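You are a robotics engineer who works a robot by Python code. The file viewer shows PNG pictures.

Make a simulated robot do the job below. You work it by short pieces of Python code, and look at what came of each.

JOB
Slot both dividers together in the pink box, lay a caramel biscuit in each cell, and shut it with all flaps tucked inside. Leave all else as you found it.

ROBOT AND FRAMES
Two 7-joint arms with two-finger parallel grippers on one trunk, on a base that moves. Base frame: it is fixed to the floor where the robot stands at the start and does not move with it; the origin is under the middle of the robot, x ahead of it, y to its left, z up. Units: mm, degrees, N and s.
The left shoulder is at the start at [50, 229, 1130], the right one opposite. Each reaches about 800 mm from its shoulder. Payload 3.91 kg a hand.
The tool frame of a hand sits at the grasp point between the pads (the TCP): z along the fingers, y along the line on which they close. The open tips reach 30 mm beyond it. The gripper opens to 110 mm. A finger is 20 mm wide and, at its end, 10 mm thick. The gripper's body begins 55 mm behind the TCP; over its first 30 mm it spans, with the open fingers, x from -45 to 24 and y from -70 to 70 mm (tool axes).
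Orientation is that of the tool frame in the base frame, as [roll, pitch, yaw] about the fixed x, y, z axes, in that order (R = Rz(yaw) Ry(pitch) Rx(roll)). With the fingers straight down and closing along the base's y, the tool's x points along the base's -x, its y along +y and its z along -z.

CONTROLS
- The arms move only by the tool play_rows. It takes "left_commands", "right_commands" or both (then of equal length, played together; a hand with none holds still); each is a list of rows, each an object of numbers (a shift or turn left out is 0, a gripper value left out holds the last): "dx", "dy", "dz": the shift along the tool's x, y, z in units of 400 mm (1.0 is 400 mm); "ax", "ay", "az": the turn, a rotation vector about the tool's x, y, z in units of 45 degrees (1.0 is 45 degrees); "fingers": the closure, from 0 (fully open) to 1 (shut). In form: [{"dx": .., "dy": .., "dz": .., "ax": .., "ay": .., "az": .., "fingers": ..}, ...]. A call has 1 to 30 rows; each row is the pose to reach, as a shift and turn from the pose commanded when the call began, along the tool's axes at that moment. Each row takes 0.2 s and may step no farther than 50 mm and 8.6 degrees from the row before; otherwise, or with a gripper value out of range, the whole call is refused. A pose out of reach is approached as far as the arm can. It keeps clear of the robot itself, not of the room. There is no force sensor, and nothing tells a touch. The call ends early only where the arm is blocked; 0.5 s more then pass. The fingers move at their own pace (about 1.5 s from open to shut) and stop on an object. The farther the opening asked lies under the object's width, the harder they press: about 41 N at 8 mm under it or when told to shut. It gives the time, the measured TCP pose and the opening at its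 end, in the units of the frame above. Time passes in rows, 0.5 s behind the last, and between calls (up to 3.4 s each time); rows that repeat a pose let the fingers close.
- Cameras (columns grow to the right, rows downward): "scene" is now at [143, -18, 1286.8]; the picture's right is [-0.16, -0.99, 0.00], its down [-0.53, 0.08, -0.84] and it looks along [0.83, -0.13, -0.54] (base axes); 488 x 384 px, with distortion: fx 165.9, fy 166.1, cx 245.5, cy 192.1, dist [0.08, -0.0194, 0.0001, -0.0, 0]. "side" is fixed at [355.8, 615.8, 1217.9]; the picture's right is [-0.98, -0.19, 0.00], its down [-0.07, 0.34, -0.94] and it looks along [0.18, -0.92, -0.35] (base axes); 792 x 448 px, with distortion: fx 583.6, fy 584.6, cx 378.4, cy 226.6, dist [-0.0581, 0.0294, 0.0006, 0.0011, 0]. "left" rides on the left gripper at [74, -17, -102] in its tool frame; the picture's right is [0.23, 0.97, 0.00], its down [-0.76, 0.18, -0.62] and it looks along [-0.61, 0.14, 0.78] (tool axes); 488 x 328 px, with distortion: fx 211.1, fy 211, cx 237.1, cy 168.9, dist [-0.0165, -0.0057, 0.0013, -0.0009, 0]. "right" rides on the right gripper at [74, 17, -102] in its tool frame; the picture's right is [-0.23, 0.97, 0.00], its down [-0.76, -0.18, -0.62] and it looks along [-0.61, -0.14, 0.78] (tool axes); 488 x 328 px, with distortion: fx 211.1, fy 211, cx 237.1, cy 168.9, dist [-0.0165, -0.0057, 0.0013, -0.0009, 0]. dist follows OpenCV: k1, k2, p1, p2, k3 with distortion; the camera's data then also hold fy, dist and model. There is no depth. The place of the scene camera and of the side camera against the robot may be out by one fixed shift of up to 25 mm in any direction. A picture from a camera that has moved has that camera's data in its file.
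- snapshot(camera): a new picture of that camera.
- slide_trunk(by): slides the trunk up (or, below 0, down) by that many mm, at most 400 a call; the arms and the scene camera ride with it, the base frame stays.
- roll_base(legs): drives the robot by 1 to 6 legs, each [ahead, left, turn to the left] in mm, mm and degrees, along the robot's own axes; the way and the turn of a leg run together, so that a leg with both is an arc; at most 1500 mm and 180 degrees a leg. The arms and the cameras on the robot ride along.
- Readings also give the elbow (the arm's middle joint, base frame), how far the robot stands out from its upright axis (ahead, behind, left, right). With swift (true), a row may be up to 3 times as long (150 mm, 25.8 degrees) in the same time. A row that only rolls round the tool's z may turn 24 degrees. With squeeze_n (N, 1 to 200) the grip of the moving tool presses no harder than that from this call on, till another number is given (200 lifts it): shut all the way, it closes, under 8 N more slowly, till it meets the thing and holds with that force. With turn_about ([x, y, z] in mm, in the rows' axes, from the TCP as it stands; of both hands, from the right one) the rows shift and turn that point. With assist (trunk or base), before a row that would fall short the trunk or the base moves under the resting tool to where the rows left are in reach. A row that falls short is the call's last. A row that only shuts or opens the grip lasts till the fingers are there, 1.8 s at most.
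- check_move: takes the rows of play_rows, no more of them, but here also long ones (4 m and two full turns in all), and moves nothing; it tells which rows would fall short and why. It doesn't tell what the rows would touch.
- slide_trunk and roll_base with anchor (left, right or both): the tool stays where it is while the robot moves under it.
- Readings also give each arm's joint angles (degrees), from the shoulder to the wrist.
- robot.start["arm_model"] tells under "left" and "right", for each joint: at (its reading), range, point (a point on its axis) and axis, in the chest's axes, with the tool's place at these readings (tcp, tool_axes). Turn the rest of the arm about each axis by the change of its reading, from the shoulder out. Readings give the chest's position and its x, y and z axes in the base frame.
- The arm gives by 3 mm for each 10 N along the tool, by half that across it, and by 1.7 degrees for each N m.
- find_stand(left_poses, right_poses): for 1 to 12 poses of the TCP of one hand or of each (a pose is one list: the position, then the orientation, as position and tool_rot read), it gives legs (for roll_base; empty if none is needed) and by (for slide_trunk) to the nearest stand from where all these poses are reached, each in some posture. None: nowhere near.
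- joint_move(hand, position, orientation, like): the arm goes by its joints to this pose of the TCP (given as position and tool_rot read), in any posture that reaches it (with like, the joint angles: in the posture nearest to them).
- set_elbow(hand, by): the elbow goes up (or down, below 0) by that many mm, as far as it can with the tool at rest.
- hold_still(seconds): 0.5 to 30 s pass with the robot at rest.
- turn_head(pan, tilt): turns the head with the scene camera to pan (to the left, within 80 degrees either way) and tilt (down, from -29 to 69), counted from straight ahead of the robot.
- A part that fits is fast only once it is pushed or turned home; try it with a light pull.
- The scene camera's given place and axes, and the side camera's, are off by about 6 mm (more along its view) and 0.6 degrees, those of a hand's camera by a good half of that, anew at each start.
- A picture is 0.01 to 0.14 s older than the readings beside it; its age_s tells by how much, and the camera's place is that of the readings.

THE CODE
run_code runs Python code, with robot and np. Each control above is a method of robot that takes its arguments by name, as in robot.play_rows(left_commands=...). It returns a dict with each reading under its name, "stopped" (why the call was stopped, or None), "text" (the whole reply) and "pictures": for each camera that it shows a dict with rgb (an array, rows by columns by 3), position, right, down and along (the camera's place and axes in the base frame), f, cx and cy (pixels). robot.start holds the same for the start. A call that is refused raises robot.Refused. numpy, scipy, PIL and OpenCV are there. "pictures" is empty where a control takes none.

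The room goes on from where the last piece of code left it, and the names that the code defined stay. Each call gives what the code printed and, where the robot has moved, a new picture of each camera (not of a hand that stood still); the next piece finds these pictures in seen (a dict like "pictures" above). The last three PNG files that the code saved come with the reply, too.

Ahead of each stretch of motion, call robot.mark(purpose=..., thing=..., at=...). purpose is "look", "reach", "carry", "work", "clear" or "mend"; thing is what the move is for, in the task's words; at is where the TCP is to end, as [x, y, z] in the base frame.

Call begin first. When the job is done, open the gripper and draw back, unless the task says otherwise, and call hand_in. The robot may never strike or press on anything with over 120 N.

Request:
begin()

```text
The code runs in /workdir/runs/start0.
time_s: 0.0
left_position: [514.8, 40.3, 1086.3]
left_tool_rot: [-180.0, 0.0, -180.0]
left_opening: 110.1
left_joint angles: [106.4, 13.4, -88.6, 70.4, -76.5, 100.1, -121.6]
left_elbow: [343.7, 281.0, 1220.0]
right_position: [340.5, -338.6, 1067.6]
right_tool_rot: [-180.0, 0.1, -180.0]
right_opening: 110.1
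right_joint angles: [-9.5, 115.1, 22.8, 120.8, -62.7, 87.2, -142.7]
right_elbow: [93.9, -505.0, 1261.0]
trunk travel left (down, up): [-350.0, 153.0]
robot x, y, heading: [-1.6, -1.9, -0.3]
stands out: [561.0, 295.0, 343.0, 580.0]
chest position: [-0.6, 0.6, 1130.0]
chest axes: [[1.0, 0.0, 0.0], [0.0, 1.0, 0.0], [0.0, 0.0, 1.0]]
head pan, tilt: [-9.0, 32.8]
at 0 s; pictures: scene, right, left, side
```

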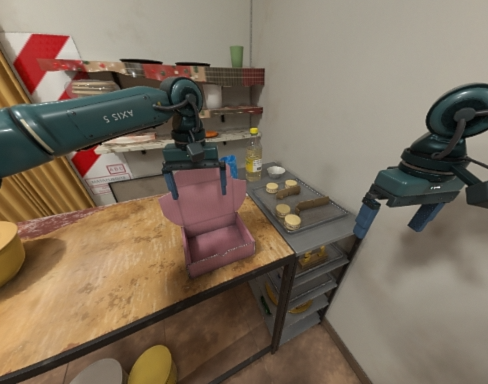

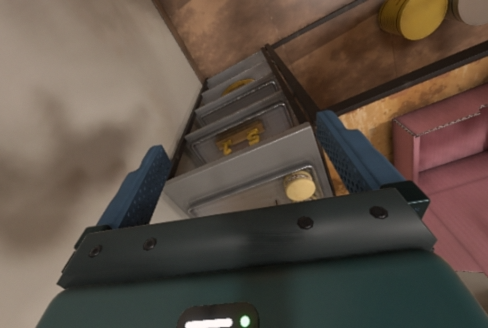

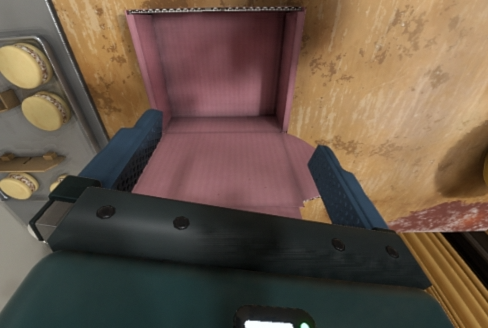

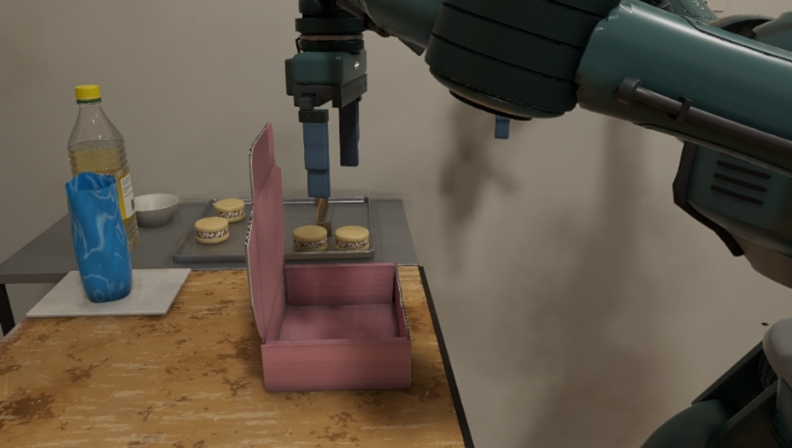

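```python
import cv2, json, os
from PIL import Image
print(robot.start.keys())
print(robot.start['text'])
for k,v in robot.start['pictures'].items():
    print(k,{a:(b if a!='rgb' else b.shape) for a,b in v.items()})
print(robot.start['arm_model'])
def crop(p,box,s,name):
    im=Image.fromarray(p['rgb'] if isinstance(p,dict) else p).crop(box)
    im=im.resize((int(im.width*s),int(im.height*s)),Image.BICUBIC); im.save(name)
P=robot.start['pictures']
crop(P['scene'],(140,120,380,300),5,'a.png')
crop(P['side'],(120,100,460,410),3.5,'b.png')
crop(P['left'],(0,0,488,328),2.5,'c.png')
print(os.listdir('.'))
```

```text
dict_keys(['stopped', 'text', 'time_s', 'left_position', 'left_tool_rot', 'left_opening', 'left_joint angles', 'left_elbow', 'right_position', 'right_tool_rot', 'right_opening', 'right_joint angles', 'right_elbow', 'trunk travel left (down, up)', 'robot x, y, heading', 'stands out', 'chest position', 'chest axes', 'head pan, tilt', 'pictures', 'arm_model'])
time_s: 0.0
left_position: [514.8, 40.3, 1086.3]
left_tool_rot: [-180.0, 0.0, -180.0]
left_opening: 110.1
left_joint angles: [106.4, 13.4, -88.6, 70.4, -76.5, 100.1, -121.6]
left_elbow: [343.7, 281.0, 1220.0]
right_position: [340.5, -338.6, 1067.6]
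right_tool_rot: [-180.0, 0.1, -180.0]
right_opening: 110.1
right_joint angles: [-9.5, 115.1, 22.8, 120.8, -62.7, 87.2, -142.7]
right_elbow: [93.9, -505.0, 1261.0]
trunk travel left (down, up): [-350.0, 153.0]
robot x, y, heading: [-1.6, -1.9, -0.3]
stands out: [561.0, 295.0, 343.0, 580.0]
chest position: [-0.6, 0.6, 1130.0]
chest axes: [[1.0, 0.0, 0.0], [0.0, 1.0, 0.0], [0.0, 0.0, 1.0]]
head pan, tilt: [-9.0, 32.8]
scene {'position': array([ 143. ,  -18. , 1286.8]), 'right': array([-0.1561, -0.9877,  0.    ]), 'down': array([-0.5348,  0.0845, -0.8407]), 'along': array([ 0.8304, -0.1312, -0.5415]), 'f': 165.9, 'cx': 245.5, 'cy': 192.1, 'fy': 166.1, 'dist': array([ 0.08  , -0.0194,  0.0001, -0.    ,  0.    ]), 'model': 'radial', 'age_s': 0.019, 'rgb': (384, 488, 3)}
right {'position': array([ 267.1, -320.8, 1170.2]), 'right': array([ 0.2285,  0.9736, -0.0011]), 'down': array([ 0.7625, -0.1783,  0.622 ]), 'along': array([ 0.6053, -0.1429, -0.7831]), 'f': 211.1, 'cx': 237.1, 'cy': 168.9, 'fy': 211.0, 'dist': array([-0.0165, -0.0057,  0.0013, -0.0009,  0.    ]), 'model': 'radial', 'age_s': 0.017, 'rgb': (328, 488, 3)}
left {'position': array([ 439.9,   23.2, 1186.6]), 'right': array([-0.2275,  0.9738, -0.0012]), 'down': array([0.762 , 0.1788, 0.6224]), 'along': array([ 0.6063,  0.1407, -0.7827]), 'f': 211.1, 'cx': 237.1, 'cy': 168.9, 'fy': 211.0, 'dist': array([-0.0165, -0.0057,  0.0013, -0.0009,  0.    ]), 'model': 'radial', 'age_s': 0.036, 'rgb': (328, 488, 3)}
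side {'position': array([ 355.8,  615.8, 1217.9]), 'right': array([-0.982 , -0.1887,  0.    ]), 'down': array([-0.066 ,  0.3438, -0.9367]), 'along': array([ 0.1767, -0.9199, -0.3501]), 'f': 583.6, 'cx': 378.4, 'cy': 226.6, 'fy': 584.6, 'dist': array([-0.0581,  0.0294,  0.0006,  0.0011,  0.    ]), 'model': 'radial', 'age_s': 0.06, 'rgb': (448, 792, 3)}
{'left': {'at': [106.43, 13.36, -88.59, 70.38, -76.54, 100.13, -121.57], 'range': [[-66.0, 170.0], [-23.0, 147.0], [-147.0, 147.0], [2.0, 144.0], [-164.0, 164.0], [-115.0, 115.0], [-172.0, 172.0]], 'point': [[50.0, 164.6, 0.0], [50.0, 229.0, 0.0], [136.8, 250.5, 25.6], [343.6, 281.2, 87.1], [409.2, 211.5, 108.6], [514.4, 40.5, 144.5], [514.4, 40.4, 89.5]], 'axis': [[0.0, -1.0, 0.0], [-0.2828, 0.0, 0.9592], [-0.9332, -0.231, -0.2751], [0.2881, -0.024, -0.9573], [-0.5155, 0.8386, -0.1761], [0.8519, 0.5237, 0.0002], [-0.0003, 0.0, 1.0]], 'slides': [False, False, False, False, False, False, False], 'tcp': [514.4, 40.4, -45.5], 'tool_axes': [[-1.0, -0.0001, -0.0003], [-0.0001, 1.0, 0.0], [0.0003, 0.0, -1.0]]}, 'right': {'at': [-9.54, 115.13, 22.76, 120.8, -62.69, 87.19, -142.75], 'range': [[-66.0, 170.0], [-23.0, 147.0], [-147.0, 147.0], [2.0, 144.0], [-164.0, 164.0], [-115.0, 115.0], [-172.0, 172.0]], 'point': [[50.0, -164.6, 0.0], [50.0, -229.0, 0.0], [56.5, -313.2, 39.0], [91.2, -506.4, 133.7], [178.6, -462.2, 138.1], [340.8, -338.8, 128.1], [340.8, -338.8, 73.1]], 'axis': [[0.0, -1.0, 0.0], [-0.9862, 0.0, 0.1657], [0.0704, -0.9053, 0.4189], [-0.2431, 0.3917, 0.8874], [0.795, 0.6046, -0.0491], [-0.6054, 0.7959, 0.0], [-0.0001, -0.0001, -1.0]], 'slides': [False, False, False, False, False, False, False], 'tcp': [340.8, -338.9, -61.9], 'tool_axes': [[-1.0, -0.0001, 0.0001], [-0.0001, 1.0, -0.0001], [-0.0001, -0.0001, -1.0]]}}
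['now.json', '.link', '.new', 'a.png', '.mark', 'c.png', '.shown', 'printed.txt', 'pics', 'b.png']
at 0 s; pictures: a.png, b.png, c.png
```

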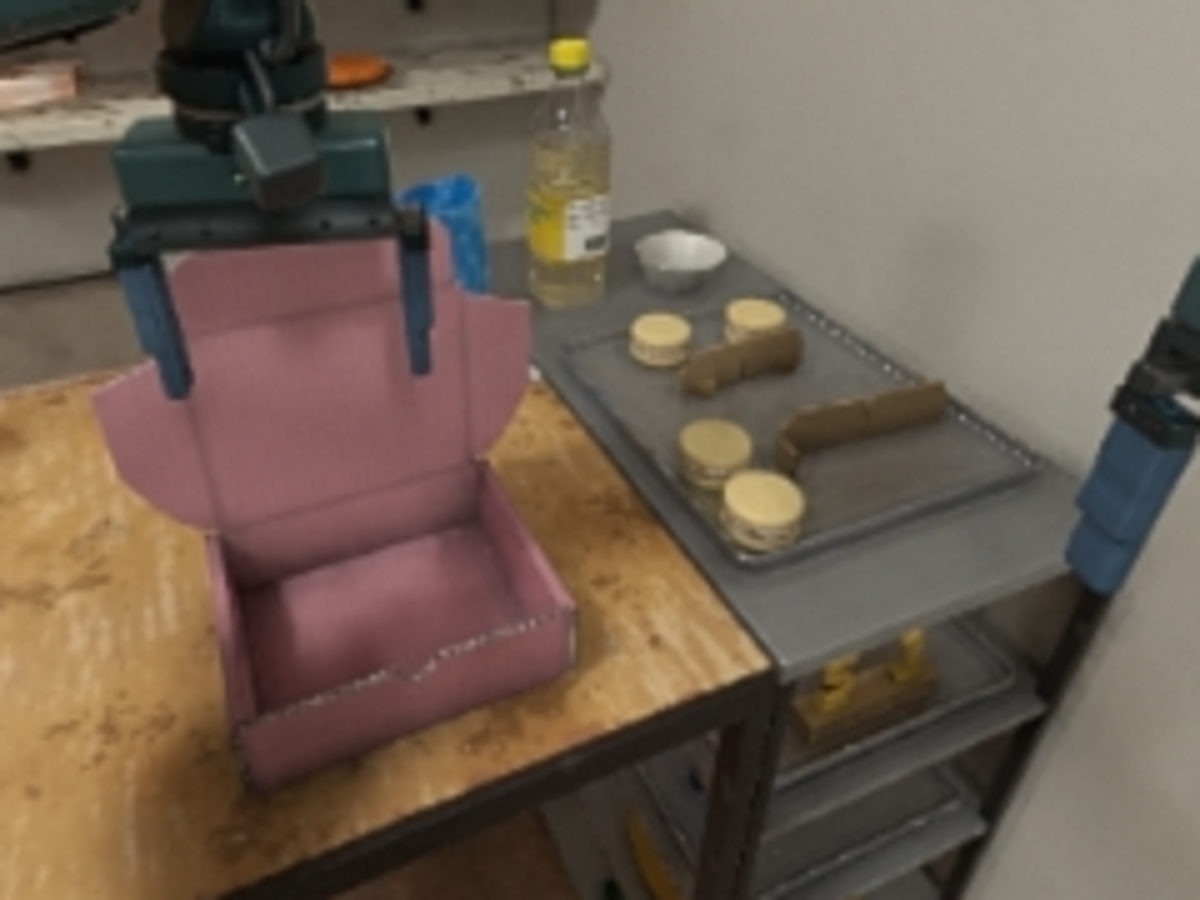

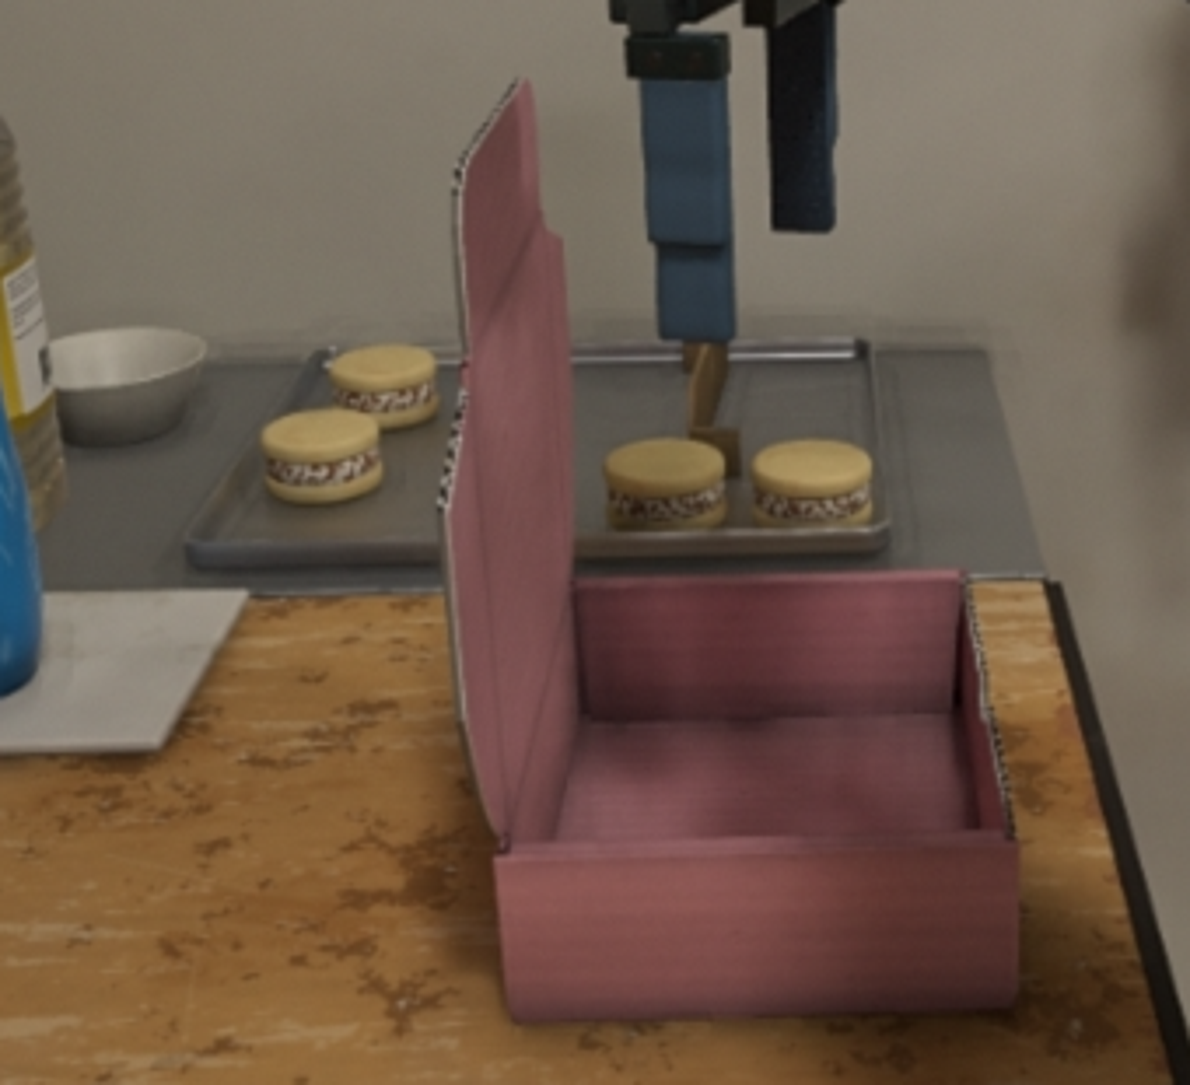

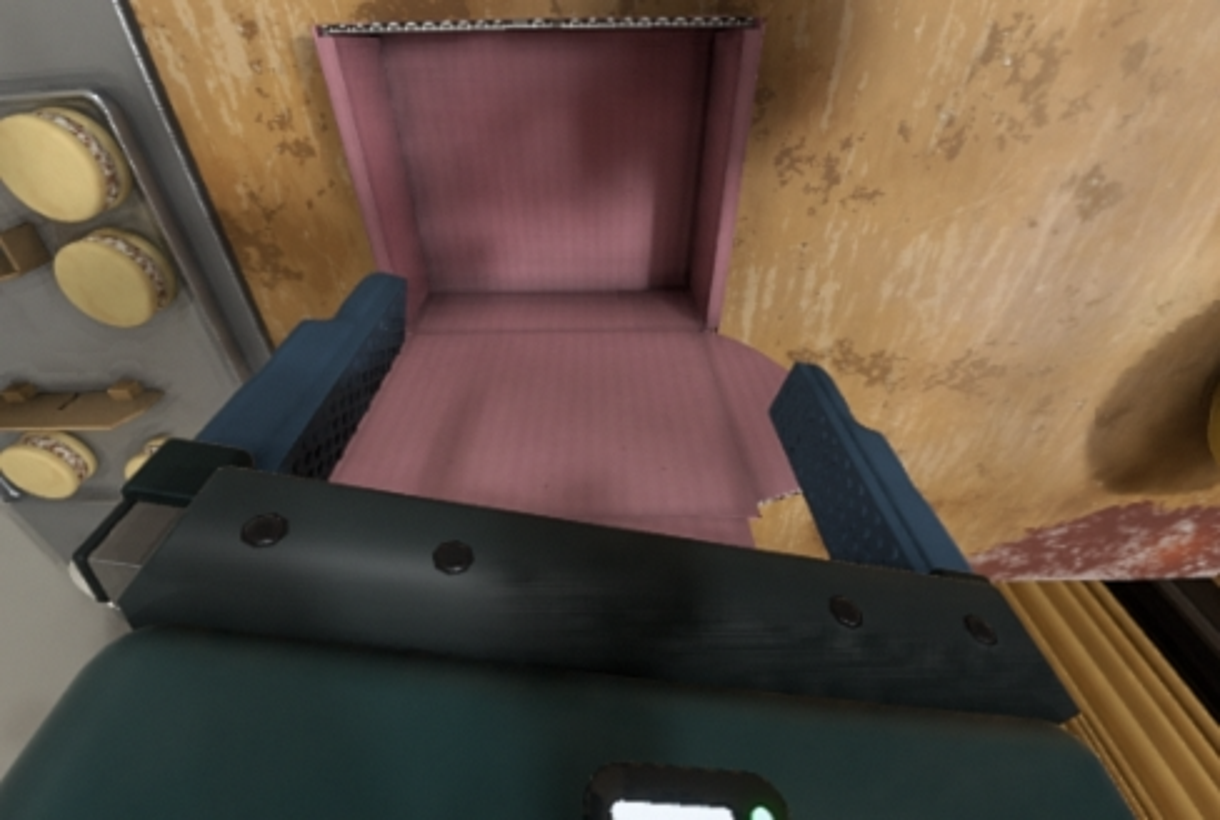

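```python
from scipy.spatial.transform import Rotation as Rot
from scipy.optimize import least_squares
np.set_printoptions(precision=1,suppress=True,linewidth=160)
def camR(p): 
    R=np.array([p['right'],p['down'],p['along']],float)
    u,_,vt=np.linalg.svd(R); return u@vt
def camK(p): return np.array([[p['f'],0,p['cx']],[0,p['fy'],p['cy']],[0,0,1.]])
def proj(p,X):
    X=np.atleast_2d(np.array(X,float))
    Xc=(X-p['position'])@camR(p).T
    uv,_=cv2.projectPoints(Xc,np.zeros(3),np.zeros(3),camK(p),np.array(p['dist'],float))
    return uv.reshape(-1,2)
def ray(p,uv):
    uv=np.array(uv,float).reshape(-1,1,2)
    n=cv2.undistortPointsIter(uv,camK(p),np.array(p['dist'],float),None,None,(cv2.TERM_CRITERIA_COUNT|cv2.TERM_CRITERIA_EPS,100,1e-9)).reshape(-1,2)
    d=np.c_[n,np.ones(len(n))]@camR(p)
    return d/np.linalg.norm(d,axis=1)[:,None]
def onz(p,uv,z):
    d=ray(p,uv); t=(z-p['position'][2])/d[:,2]
    return p['position']+d*t[:,None]
def onplane(p,uv,p0,n):
    d=ray(p,uv); n=np.array(n,float); t=((np.array(p0)-p['position'])@n)/(d@n)
    return p['position']+d*t[:,None]
def tri(*obs):
    A=np.zeros((3,3));b=np.zeros(3)
    for p,uv in obs:
        d=ray(p,uv)[0];M=np.eye(3)-np.outer(d,d);A+=M;b+=M@p['position']
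    X=np.linalg.solve(A,b)
    return X,[np.round(proj(p,X)[0]-uv,1).tolist() for p,uv in obs]
def zoom(p,box,s,name,pts=None,lines=None,grid=10,gain=1.0):
    rgb=p['rgb'] if isinstance(p,dict) else p
    x0,y0,x1,y1=box
    im=np.array(Image.fromarray(rgb).crop(box).resize((int((x1-x0)*s),int((y1-y0)*s)),Image.BICUBIC))
    if gain!=1: im=(255*np.clip(im/255.,0,1)**(1/gain)).astype(np.uint8)
    im=np.ascontiguousarray(im)
    f=lambda uv:(int(round((uv[0]-x0+.5)*s)),int(round((uv[1]-y0+.5)*s)))
    if grid:
        for x in range((x0//grid+1)*grid,x1,grid):
            a=f((x,y0)); cv2.line(im,(a[0],0),(a[0],8),(255,255,0),1); cv2.putText(im,str(x),(a[0]-12,20),0,0.4,(255,255,0),1)
        for y in range((y0//grid+1)*grid,y1,grid):
            a=f((x0,y)); cv2.line(im,(0,a[1]),(8,a[1]),(255,255,0),1); cv2.putText(im,str(y),(10,a[1]+4),0,0.4,(255,255,0),1)
    if pts is not None:
        for uv in proj(p,pts):
            if np.all(np.abs(uv)<5000): cv2.circle(im,f(uv),3,(0,255,0),-1)
    if lines is not None:
        for L in lines:
            L=np.array(L,float)
            for i in range(len(L)-1):
                seg=np.linspace(L[i],L[i+1],12)
                ok=((seg-p['position'])@camR(p)[2])>10
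                q=proj(p,seg)
                for j in range(11):
                    if ok[j] and ok[j+1] and np.all(np.abs(q[j:j+2])<3000): cv2.line(im,f(q[j]),f(q[j+1]),(0,255,0),1,cv2.LINE_AA)
    Image.fromarray(im).save(name)
P0=robot.start['pictures']
zoom(P0['scene'],(240,165,360,245),10,'a.png',gain=1.3)
zoom(P0['left'],(0,20,110,220),6,'b.png',gain=1.3)
zoom(P0['side'],(230,180,430,400),5,'c.png',gain=1.2)
```

```text
at 0 s; pictures: a.png, b.png, c.png
```

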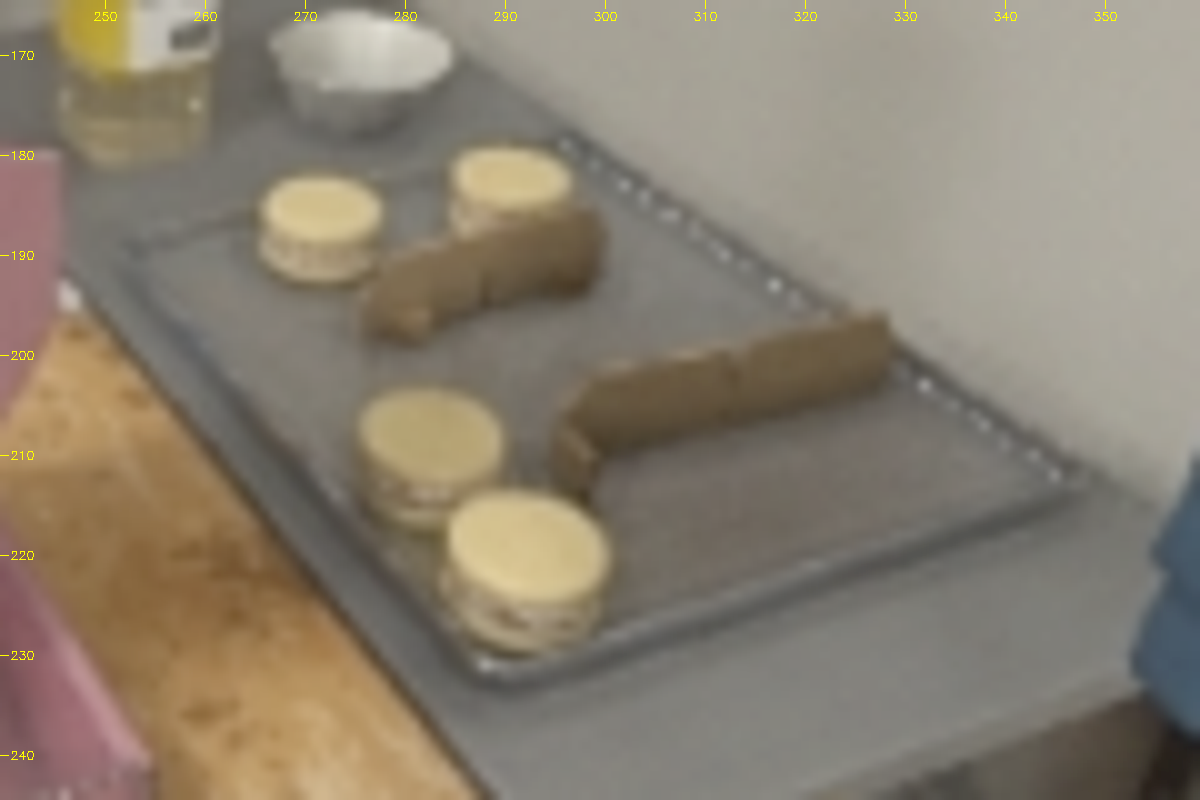

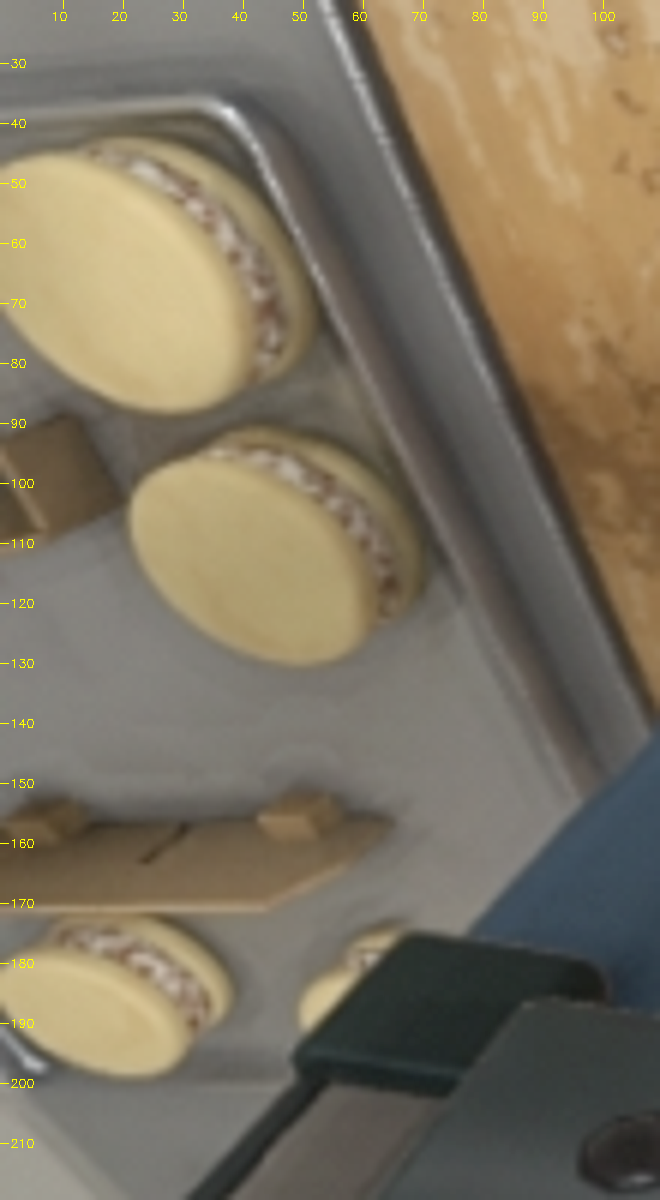

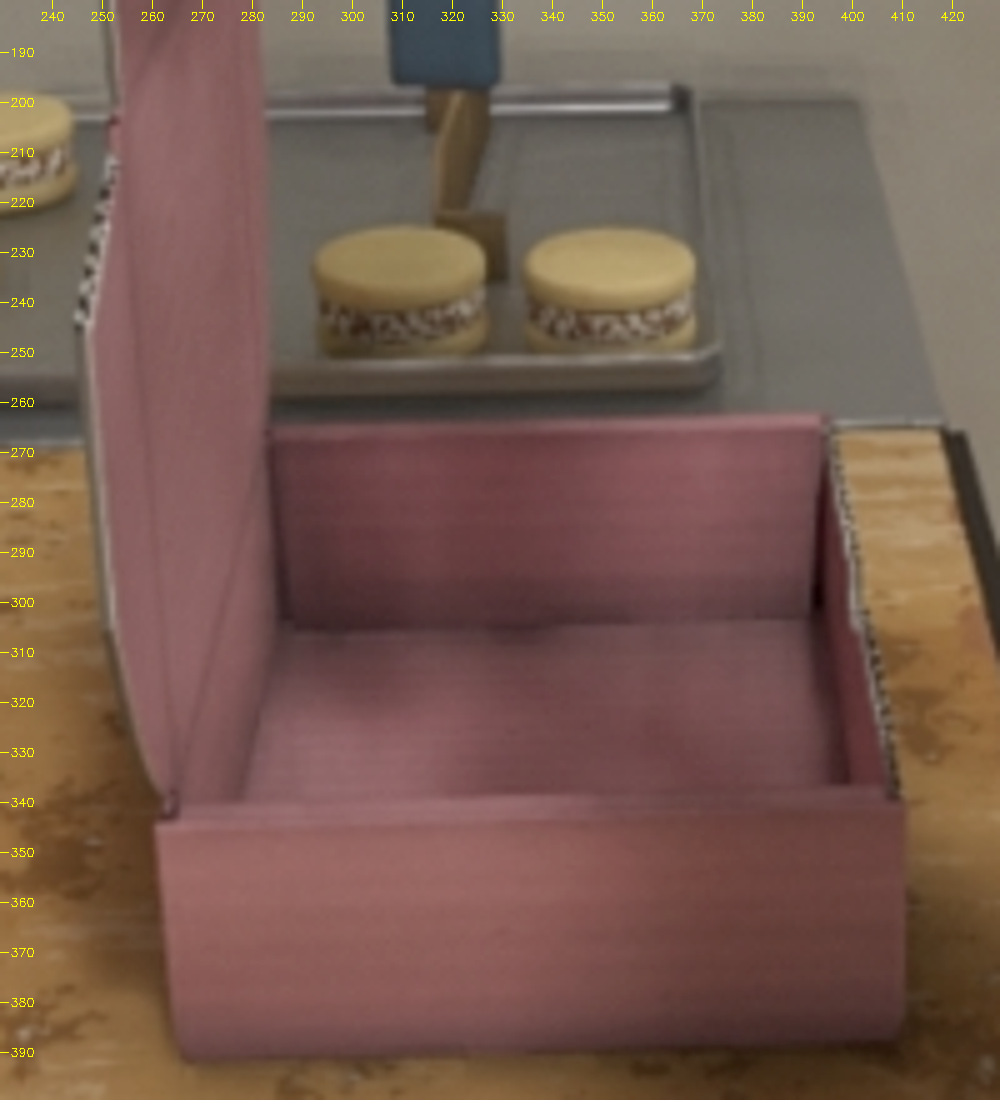

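```python
zoom(P0['scene'],(150,150,270,290),8,'a.png',gain=1.2)
zoom(P0['left'],(110,0,330,220),5,'b.png',gain=1.3)
zoom(P0['right'],(260,60,488,290),5,'c.png',gain=1.3)
```

```text
at 0 s; pictures: a.png, b.png, c.png
```

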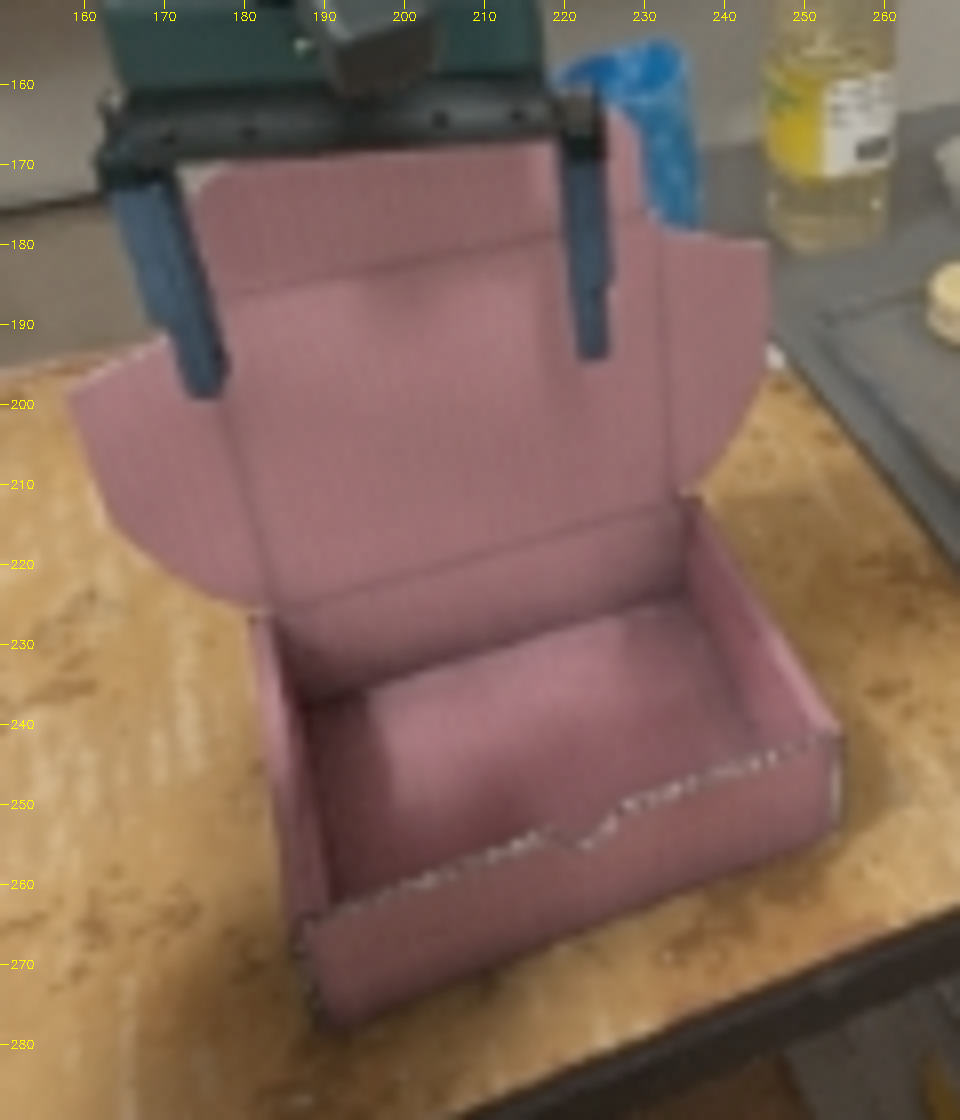

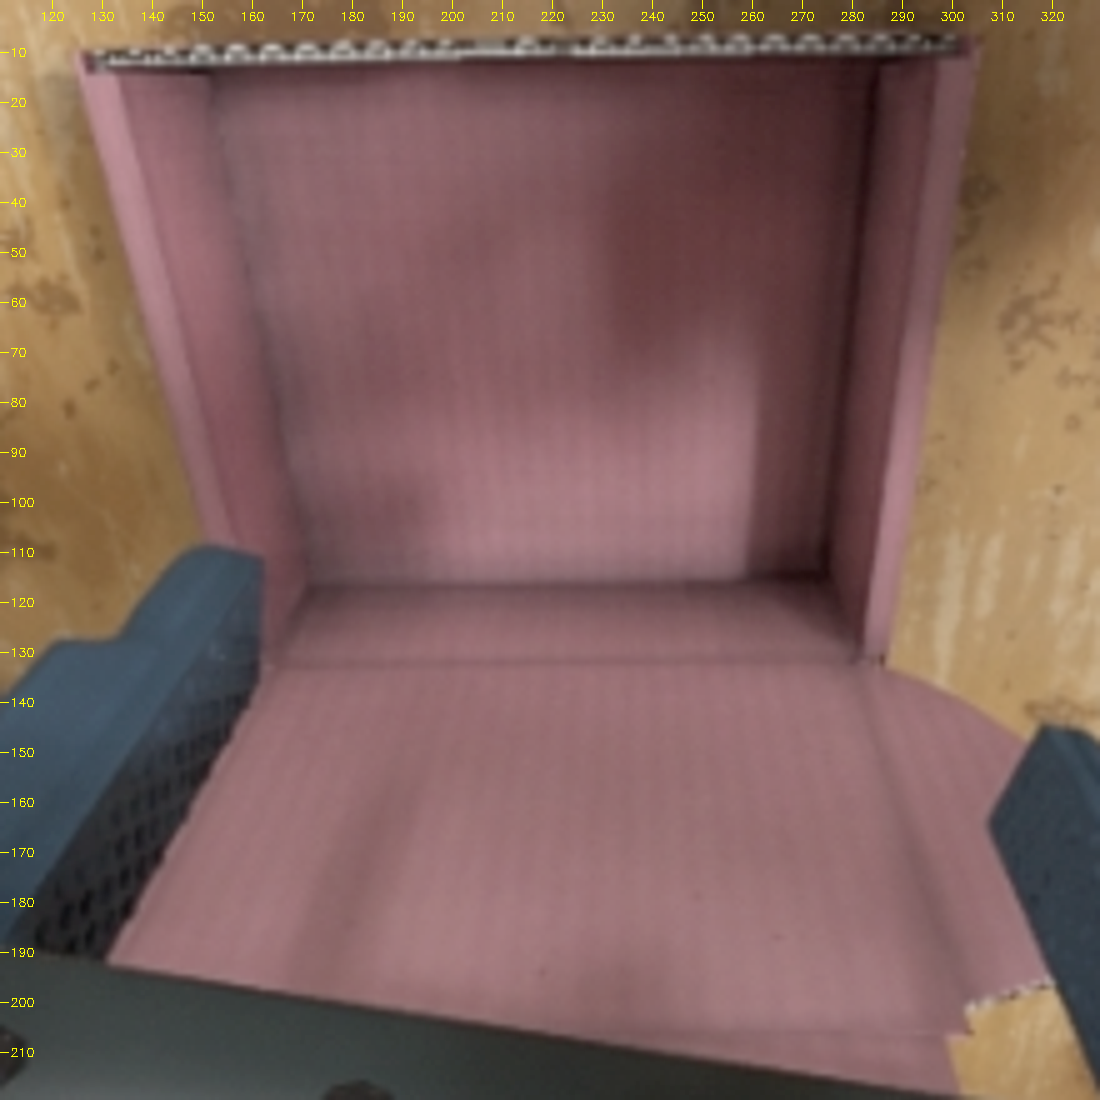

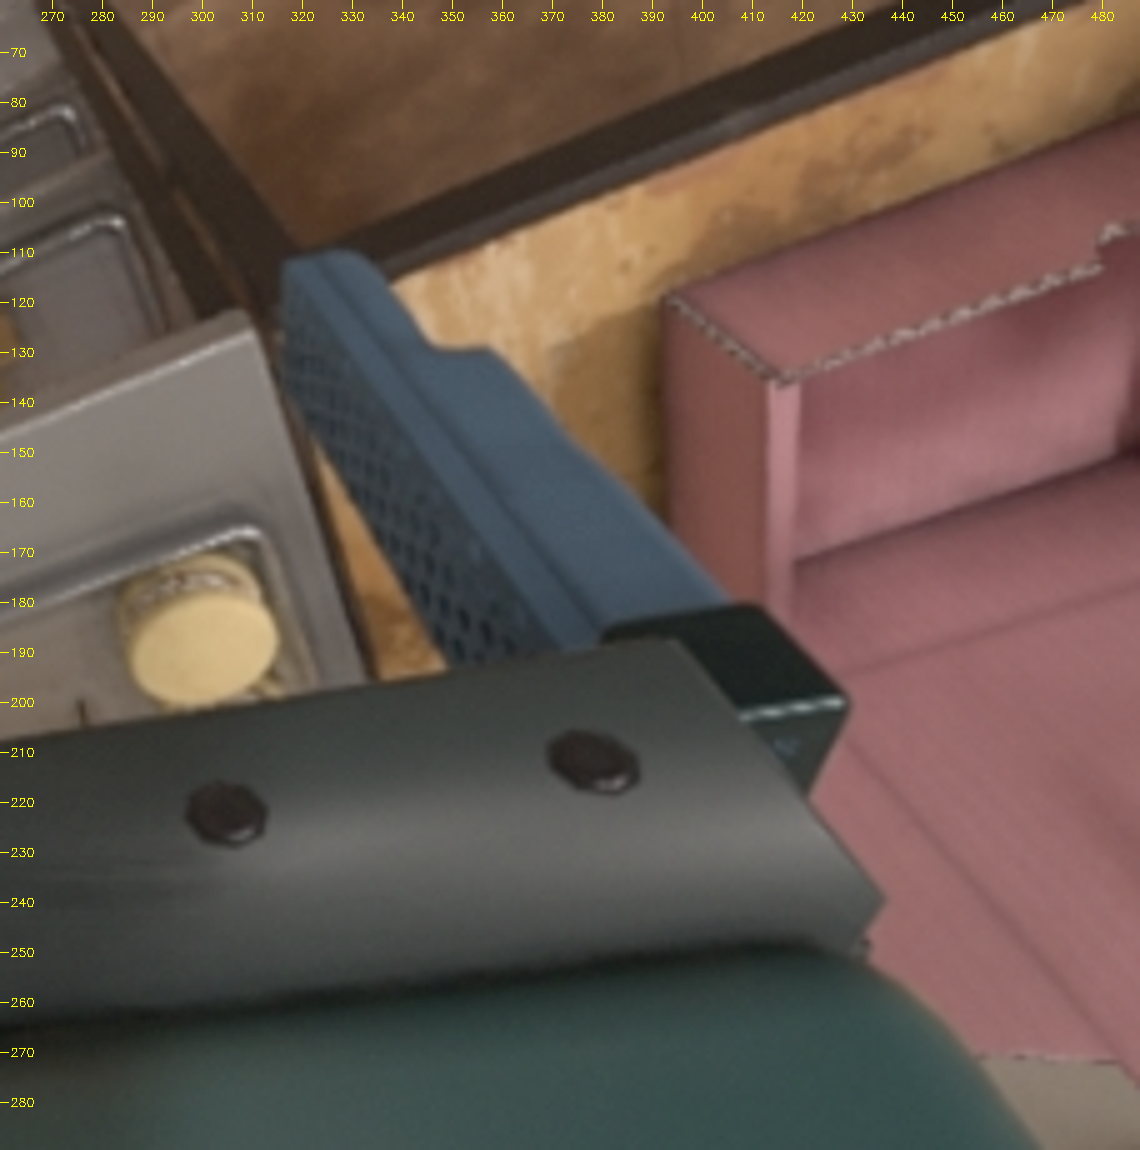

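```python
def toolR(rpy): return Rot.from_euler('xyz',rpy,degrees=True).as_matrix()
def adj(p,v):
    q=dict(p); dR=Rot.from_rotvec(np.radians(v[3:6])).as_matrix()
    q['position']=p['position']+v[:3]
    R=camR(p)@dR.T
    q['right'],q['down'],q['along']=R
    return q
obs={
'A':dict(left=(125.3,10),scene=(255,240.5),side=(396,262.5),right=(413.5,136)),
'B':dict(left=(305.5,7),scene=(186.5,264.5),side=(410.5,340)),
'C':dict(left=(287.5,131),scene=(180.5,226),side=(261,344)),
'D':dict(scene=(237,211.5),side=(283,264)),
'Ab':dict(scene=(254.5,253),right=(393,119)),
'Bb':dict(scene=(191,278),side=(409,387)),
'fl':dict(left=(276,115),scene=(187.5,237.5)),
'fr':dict(left=(170.5,117),scene=(235.5,224),side=(288,305.5)),
'b1':dict(left=(18,66.5),scene=(292.3,219),side=(351.6,231),right=(300,189)),
'b2':dict(left=(41.5,112),scene=(282.6,208),side=(309.5,231)),
'b3':dict(scene=(271.7,185),side=(211.5,222)),
'b4':dict(scene=(290.7,182),side=(229.5,204),left=(15,188)),
'tc':dict(scene=(288,231.5),left=(38,38),right=(309,165.5),side=(371,250)),
'lidL':dict(scene=(177,186.5),left=(304,206)),
}
S=robot.start
RL=toolR(S['left_tool_rot']);pL=np.array(S['left_position'])
known=[(pL+RL@[0,60,30],dict(scene=(175,198),side=(319,196))),(pL+RL@[0,-60,30],dict(scene=(223.5,193.7),side=(350,165.5)))]
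cams=['scene','side','left','right']
sig=dict(scene=[15]*3+[.6]*3,side=[15]*3+[.6]*3,left=[2]*3+[.35]*3,right=[2]*3+[.35]*3)
names=list(obs)
X0=[tri(*[(P0[c],uv) for c,uv in obs[n].items()])[0] for n in names]
def res(x):
    C={c:adj(P0[c],x[6*i:6*i+6]) for i,c in enumerate(cams)}
    r=[x[6*i:6*i+6]/sig[c] for i,c in enumerate(cams)]
    X=x[24:].reshape(-1,3)
    for n,Xi in zip(names,X):
        for c,uv in obs[n].items(): r.append((proj(C[c],Xi)[0]-uv)/0.7)
    for Xi,o in known:
        for c,uv in o.items(): r.append((proj(C[c],Xi)[0]-uv)/1.0)
    return np.concatenate(r)
s=least_squares(res,np.r_[np.zeros(24),np.ravel(X0)])
print(s.cost); 
np.set_printoptions(precision=2)
for i,c in enumerate(cams): print(c,s.x[6*i:6*i+6])
C0={c:adj(P0[c],s.x[6*i:6*i+6]) for i,c in enumerate(cams)}
CAL={c:s.x[6*i:6*i+6].copy() for i,c in enumerate(cams)}
np.set_printoptions(precision=1)
PT={}
for n,Xi in zip(names,s.x[24:].reshape(-1,3)):
    PT[n]=Xi;print(n,Xi,{c:np.round(proj(C0[c],Xi)[0]-uv,1).tolist() for c,uv in obs[n].items()})
for Xi,o in known: print({c:np.round(proj(C0[c],Xi)[0]-uv,1).tolist() for c,uv in o.items()})
```

```text
21.049953227641264
scene [-5.15 -0.74 15.66  0.13  0.15 -0.29]
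side [ 2.87 -7.51  6.79  0.25 -0.29  0.05]
left [ 1.45 -2.91  0.57 -0.31 -0.03 -0.08]
right [-0.07  0.93  1.16  0.08 -0.26  0.32]
A [ 473.7 -100.   902.4] {'left': [-0.4, 0.1], 'scene': [-0.7, 0.5], 'side': [-0.4, -0.1], 'right': [0.1, -0.4]}
B [427.1  90.8 903.1] {'left': [-0.0, -0.1], 'scene': [-0.1, 0.5], 'side': [-0.3, -0.1]}
C [574.9 127.7 903.3] {'left': [0.1, 1.3], 'scene': [0.6, 0.3], 'side': [0.7, 0.3]}
D [620.2 -64.4 903.9] {'scene': [0.0, -0.3], 'side': [0.1, 0.1]}
Ab [ 471.5 -101.1  850.6] {'scene': [-0.1, -0.2], 'right': [-0.0, -0.1]}
Bb [427.8  89.  843.3] {'scene': [0.0, -0.1], 'side': [0.0, 0.0]}
fl [574.1 116.9 848.4] {'left': [0.0, 0.0], 'scene': [0.0, 0.0]}
fr [616.7 -58.4 846. ] {'left': [0.4, -1.8], 'scene': [0.5, -0.5], 'side': [-1.2, -0.6]}
b1 [ 573.8 -264.5  877.4] {'left': [-0.2, 0.1], 'scene': [-0.5, 0.1], 'side': [0.3, 0.4], 'right': [-0.0, 0.5]}
b2 [ 642.  -253.1  877.2] {'left': [-0.1, 0.8], 'scene': [-0.1, 0.1], 'side': [0.7, 0.4]}
b3 [ 823.3 -262.5  878.9] {'scene': [0.0, 0.2], 'side': [-0.0, -0.1]}
b4 [ 837.8 -367.   876.8] {'scene': [-0.1, 0.5], 'side': [-0.2, -0.2], 'left': [-0.0, -0.2]}
tc [ 536.2 -240.9  856.5] {'scene': [0.8, -0.3], 'left': [0.2, 0.2], 'right': [0.2, 0.3], 'side': [0.4, 0.3]}
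lidL [ 562.3  106.3 1064.8] {'scene': [-0.8, -0.6], 'left': [-0.2, -0.2]}
{'scene': [1.1, -0.1], 'side': [0.5, 0.2]}
{'scene': [-0.1, -0.0], 'side': [-0.8, -1.0]}
at 0 s; pictures: none, as the robot has not moved
```

```python
sc,sd,lf,rt=C0['scene'],C0['side'],C0['left'],C0['right']
for z in (846,848):
    print(z,'D1 bottom',onz(sc,[(298.5,211),(327,202.3),(313,206.5),(297,214.5)],z))
    print(z,'D2 bottom',onz(sc,[(276,198),(299.5,192.5),(288,195),(281,199)],z))
    print(z,'D2 bottom left',onz(lf,[(65,155.5),(30.5,157),(50,151.5),(9,153)],z))
    print(z,'D1 bottom left',onz(lf,[(20,103),(11,88.5)],z))
print('D1 top',tri((sc,(299.5,201.3)),(sd,(318,208))),tri((sc,(328,196)),(sd,(322,197))))
print('D1 ear top',tri((sc,(299,210.5)),(sd,(331,222.5)),(lf,(0.5,94))),tri((sc,(295.5,206.5)),(sd,(317,222)),(lf,(7,108))))
print('D2 top',tri((sc,(279,190)),(lf,(44,171))))
print('D2 slot',tri((sc,(288,195)),(lf,(30.5,157))),tri((sc,(287.5,191)),(lf,(23.5,163))))
zoom(P0['side'],(220,110,320,350),5,'a.png',gain=1.3)
zoom(P0['scene'],(270,180,335,220),18,'b.png',gain=1.5,grid=5)
zoom(P0['side'],(300,180,345,245),14,'c.png',gain=1.5,grid=5)
```

```text
846 D1 bottom [[ 649.7 -330.5  846. ]
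 [ 688.3 -482.5  846. ]
 [ 669.2 -405.9  846. ]
 [ 629.2 -314.8  846. ]]
846 D2 bottom [[ 757.9 -266.7  846. ]
 [ 785.1 -396.7  846. ]
 [ 773.  -332.4  846. ]
 [ 746.1 -287.4  846. ]]
846 D2 bottom left [[ 751.5 -263.2  846. ]
 [ 771.8 -335.3  846. ]
 [ 747.9 -290.6  846. ]
 [ 771.2 -376.6  846. ]]
846 D1 bottom left [[ 650.8 -312.2  846. ]
 [ 626.8 -318.   846. ]]
848 D1 bottom [[ 647.4 -329.1  848. ]
 [ 685.9 -480.5  848. ]
 [ 666.8 -404.2  848. ]
 [ 627.1 -313.5  848. ]]
848 D2 bottom [[ 755.1 -265.7  848. ]
 [ 782.2 -395.   848. ]
 [ 770.2 -331.   848. ]
 [ 743.5 -286.2  848. ]]
848 D2 bottom left [[ 749.6 -261.6  848. ]
 [ 769.9 -333.2  848. ]
 [ 746.1 -288.8  848. ]
 [ 769.2 -374.3  848. ]]
848 D1 bottom left [[ 649.6 -310.2  848. ]
 [ 625.7 -316.1  848. ]]
D1 top (array([ 650.7, -326.7,  894.4]), [[0.0, 0.5], [-0.6, -0.9]]) (array([ 692.9, -483.7,  868. ]), [[-0.0, 1.7], [-2.0, -3.2]])
D1 ear top (array([ 625. , -316.1,  870.6]), [[-0.3, -0.0], [-0.7, 0.2], [-1.5, -1.0]]) (array([ 648.5, -312. ,  872.4]), [[-0.1, 0.2], [-0.2, -0.2], [-0.3, 0.0]])
D2 top (array([ 761.2, -278. ,  887.8]), [[-0.0, 0.0], [-0.0, 0.0]])
D2 slot (array([ 766. , -329. ,  851.5]), [[0.0, -0.1], [0.2, -0.1]]) (array([ 757.6, -318.9,  880.1]), [[-0.0, 0.1], [-0.1, 0.1]])
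at 0 s; pictures: a.png, b.png, c.png
```

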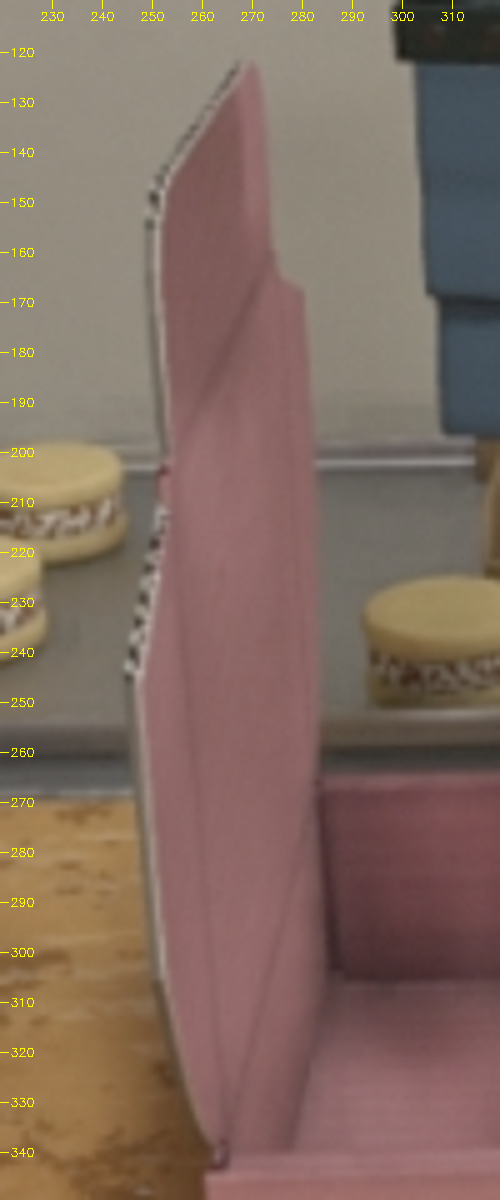

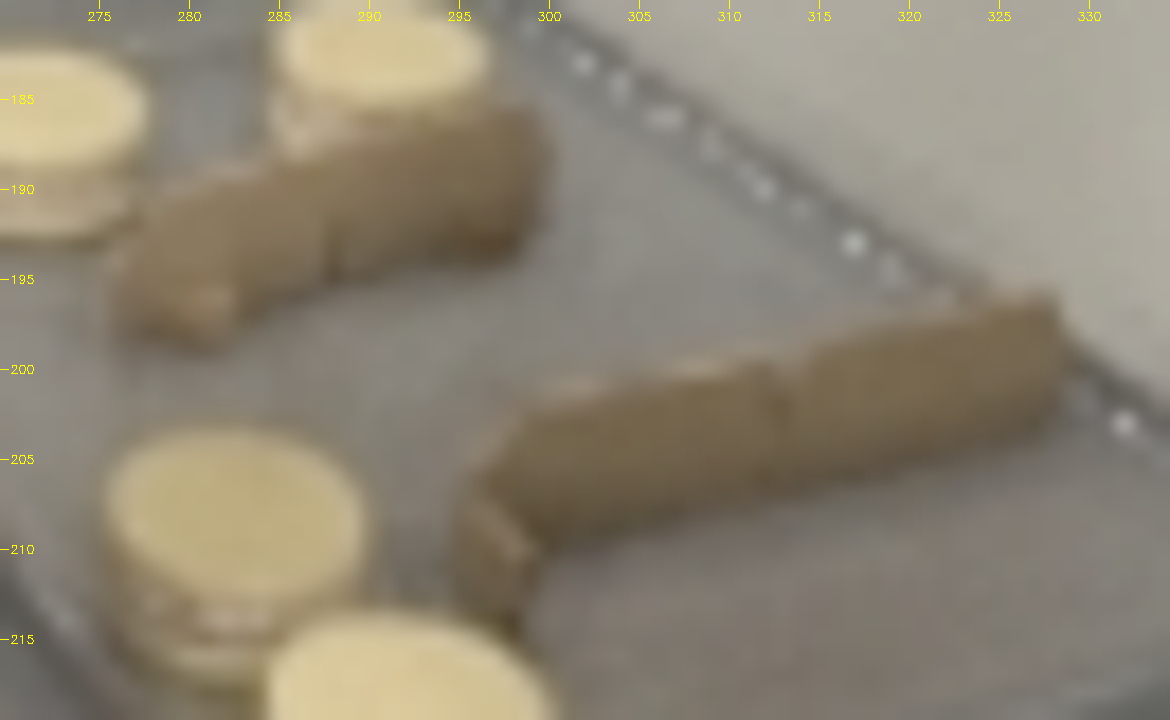

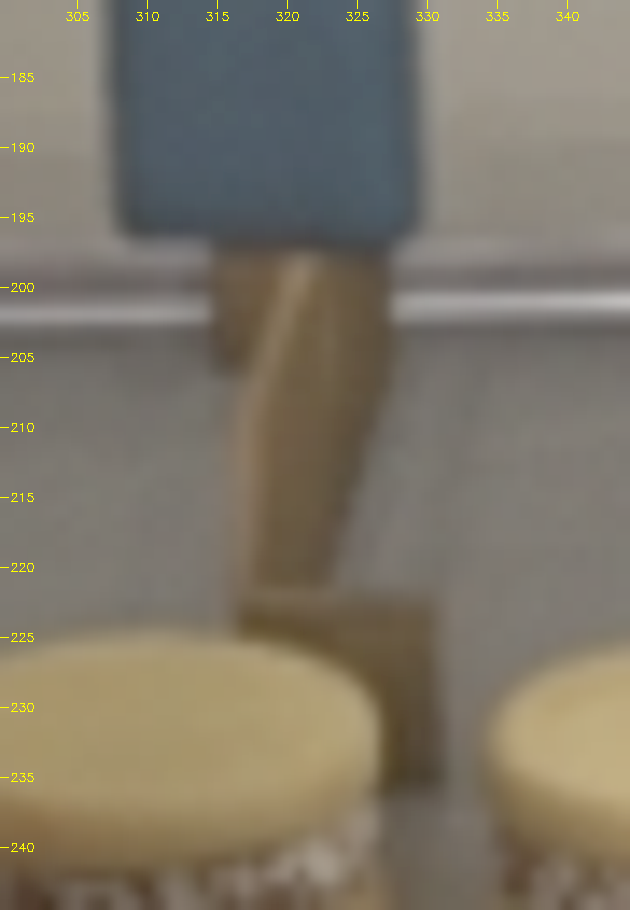

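```python
th=np.radians(13.8)
U=np.array([np.cos(th),np.sin(th),0]);V=np.array([-np.sin(th),np.cos(th),0]);Z=np.array([0,0,1.])
def uv(X): X=np.atleast_2d(X); return np.c_[X@U,X@V,X[:,2]]
def W(u,v,z): return u*U+v*V+z*Z
print('table edge',uv(onz(sc,[(296,255),(150,318),(10,375)],843)))
print('table edge side',uv(onz(sd,[(423,266),(472,446)],843)))
print('cart front',uv(onz(sc,[(297,253),(352,235)],843)), uv(onz(sd,[(419,264),(402,199)],843)))
print('cart right',uv(onz(sc,[(354,215),(275,163)],843)))
print('floor',uv(onz(sc,[(275,352),(323,320),(366,380),(155,346),(177,372),(100,360)],0)))
print('bottle',uv(onz(sc,[(252,180)],843)),uv(onz(sd,[(105,298)],850)))
for n in PT: print(n,uv(PT[n]))
zoom(P0['scene'],(0,0,488,384),2.5,'a.png',grid=20,gain=1.4)
zoom(P0['side'],(0,0,792,448),1.6,'b.png',grid=40,gain=1.4)
yaw=-180+13.8
poses=[[838,-367,870,-180,0,yaw],[823,-262,870,-180,0,yaw],[766,-330,890,-180,0,yaw+90],[668,-400,890,-180,0,yaw+90],[524,13,890,-180,0,yaw],[524,13,890,-180,0,yaw+90],[545,65,870,-180,0,yaw]]
try: print(robot.find_stand(right_poses=poses))
except Exception as e: print(e)
```

```text
table edge [[ 380.9 -331.6  843. ]
 [ 380.4   81.   843. ]
 [ 384.1  312.7  843. ]]
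table edge side [[ 383.9 -325.3  843. ]
 [ 387.    77.7  843. ]]
cart front [[ 385.7 -339.3  843. ]
 [ 375.  -566.1  843. ]] [[ 389.3 -333.3  843. ]
 [ 386.9 -665.9  843. ]]
cart right [[ 448.6 -668.3  843. ]
 [1041.6 -660.6  843. ]]
floor [[ 378.  -336.5    0. ]
 [ 388.3 -701.9    0. ]
 [ 114.5 -711.2    0. ]
 [ 678.4  288.1    0. ]
 [ 518.7  178.4    0. ]
 [ 739.1  558.6    0. ]]
bottle [[ 884.2 -412.1  843. ]] [[ 841. -230.  850.]]
A [[ 436.2 -210.1  902.4]]
B [[436.4 -13.7 903.1]]
C [[588.7 -13.1 903.3]]
D [[ 586.9 -210.5  903.9]]
Ab [[ 433.8 -210.7  850.6]]
Bb [[436.6 -15.6 843.3]]
fl [[585.4 -23.4 848.4]]
fr [[ 585.  -203.8  846. ]]
b1 [[ 494.1 -393.7  877.4]]
b2 [[ 563.1 -399.   877.2]]
b3 [[ 736.9 -451.3  878.9]]
b4 [[ 726.1 -556.3  876.8]]
tc [[ 463.3 -361.8  856.5]]
lidL [[ 571.4  -30.9 1064.8]]
{'stopped': None, 'text': 'legs: [[75.0, -150.0, 0.0], [0.0, 0.0, 60.0]]\nby: 0.0', 'legs': [[75.0, -150.0, 0.0], [0.0, 0.0, 60.0]], 'by': 0.0, 'pictures': {}}
at 0 s; pictures: scene, side, a.png, b.png
```

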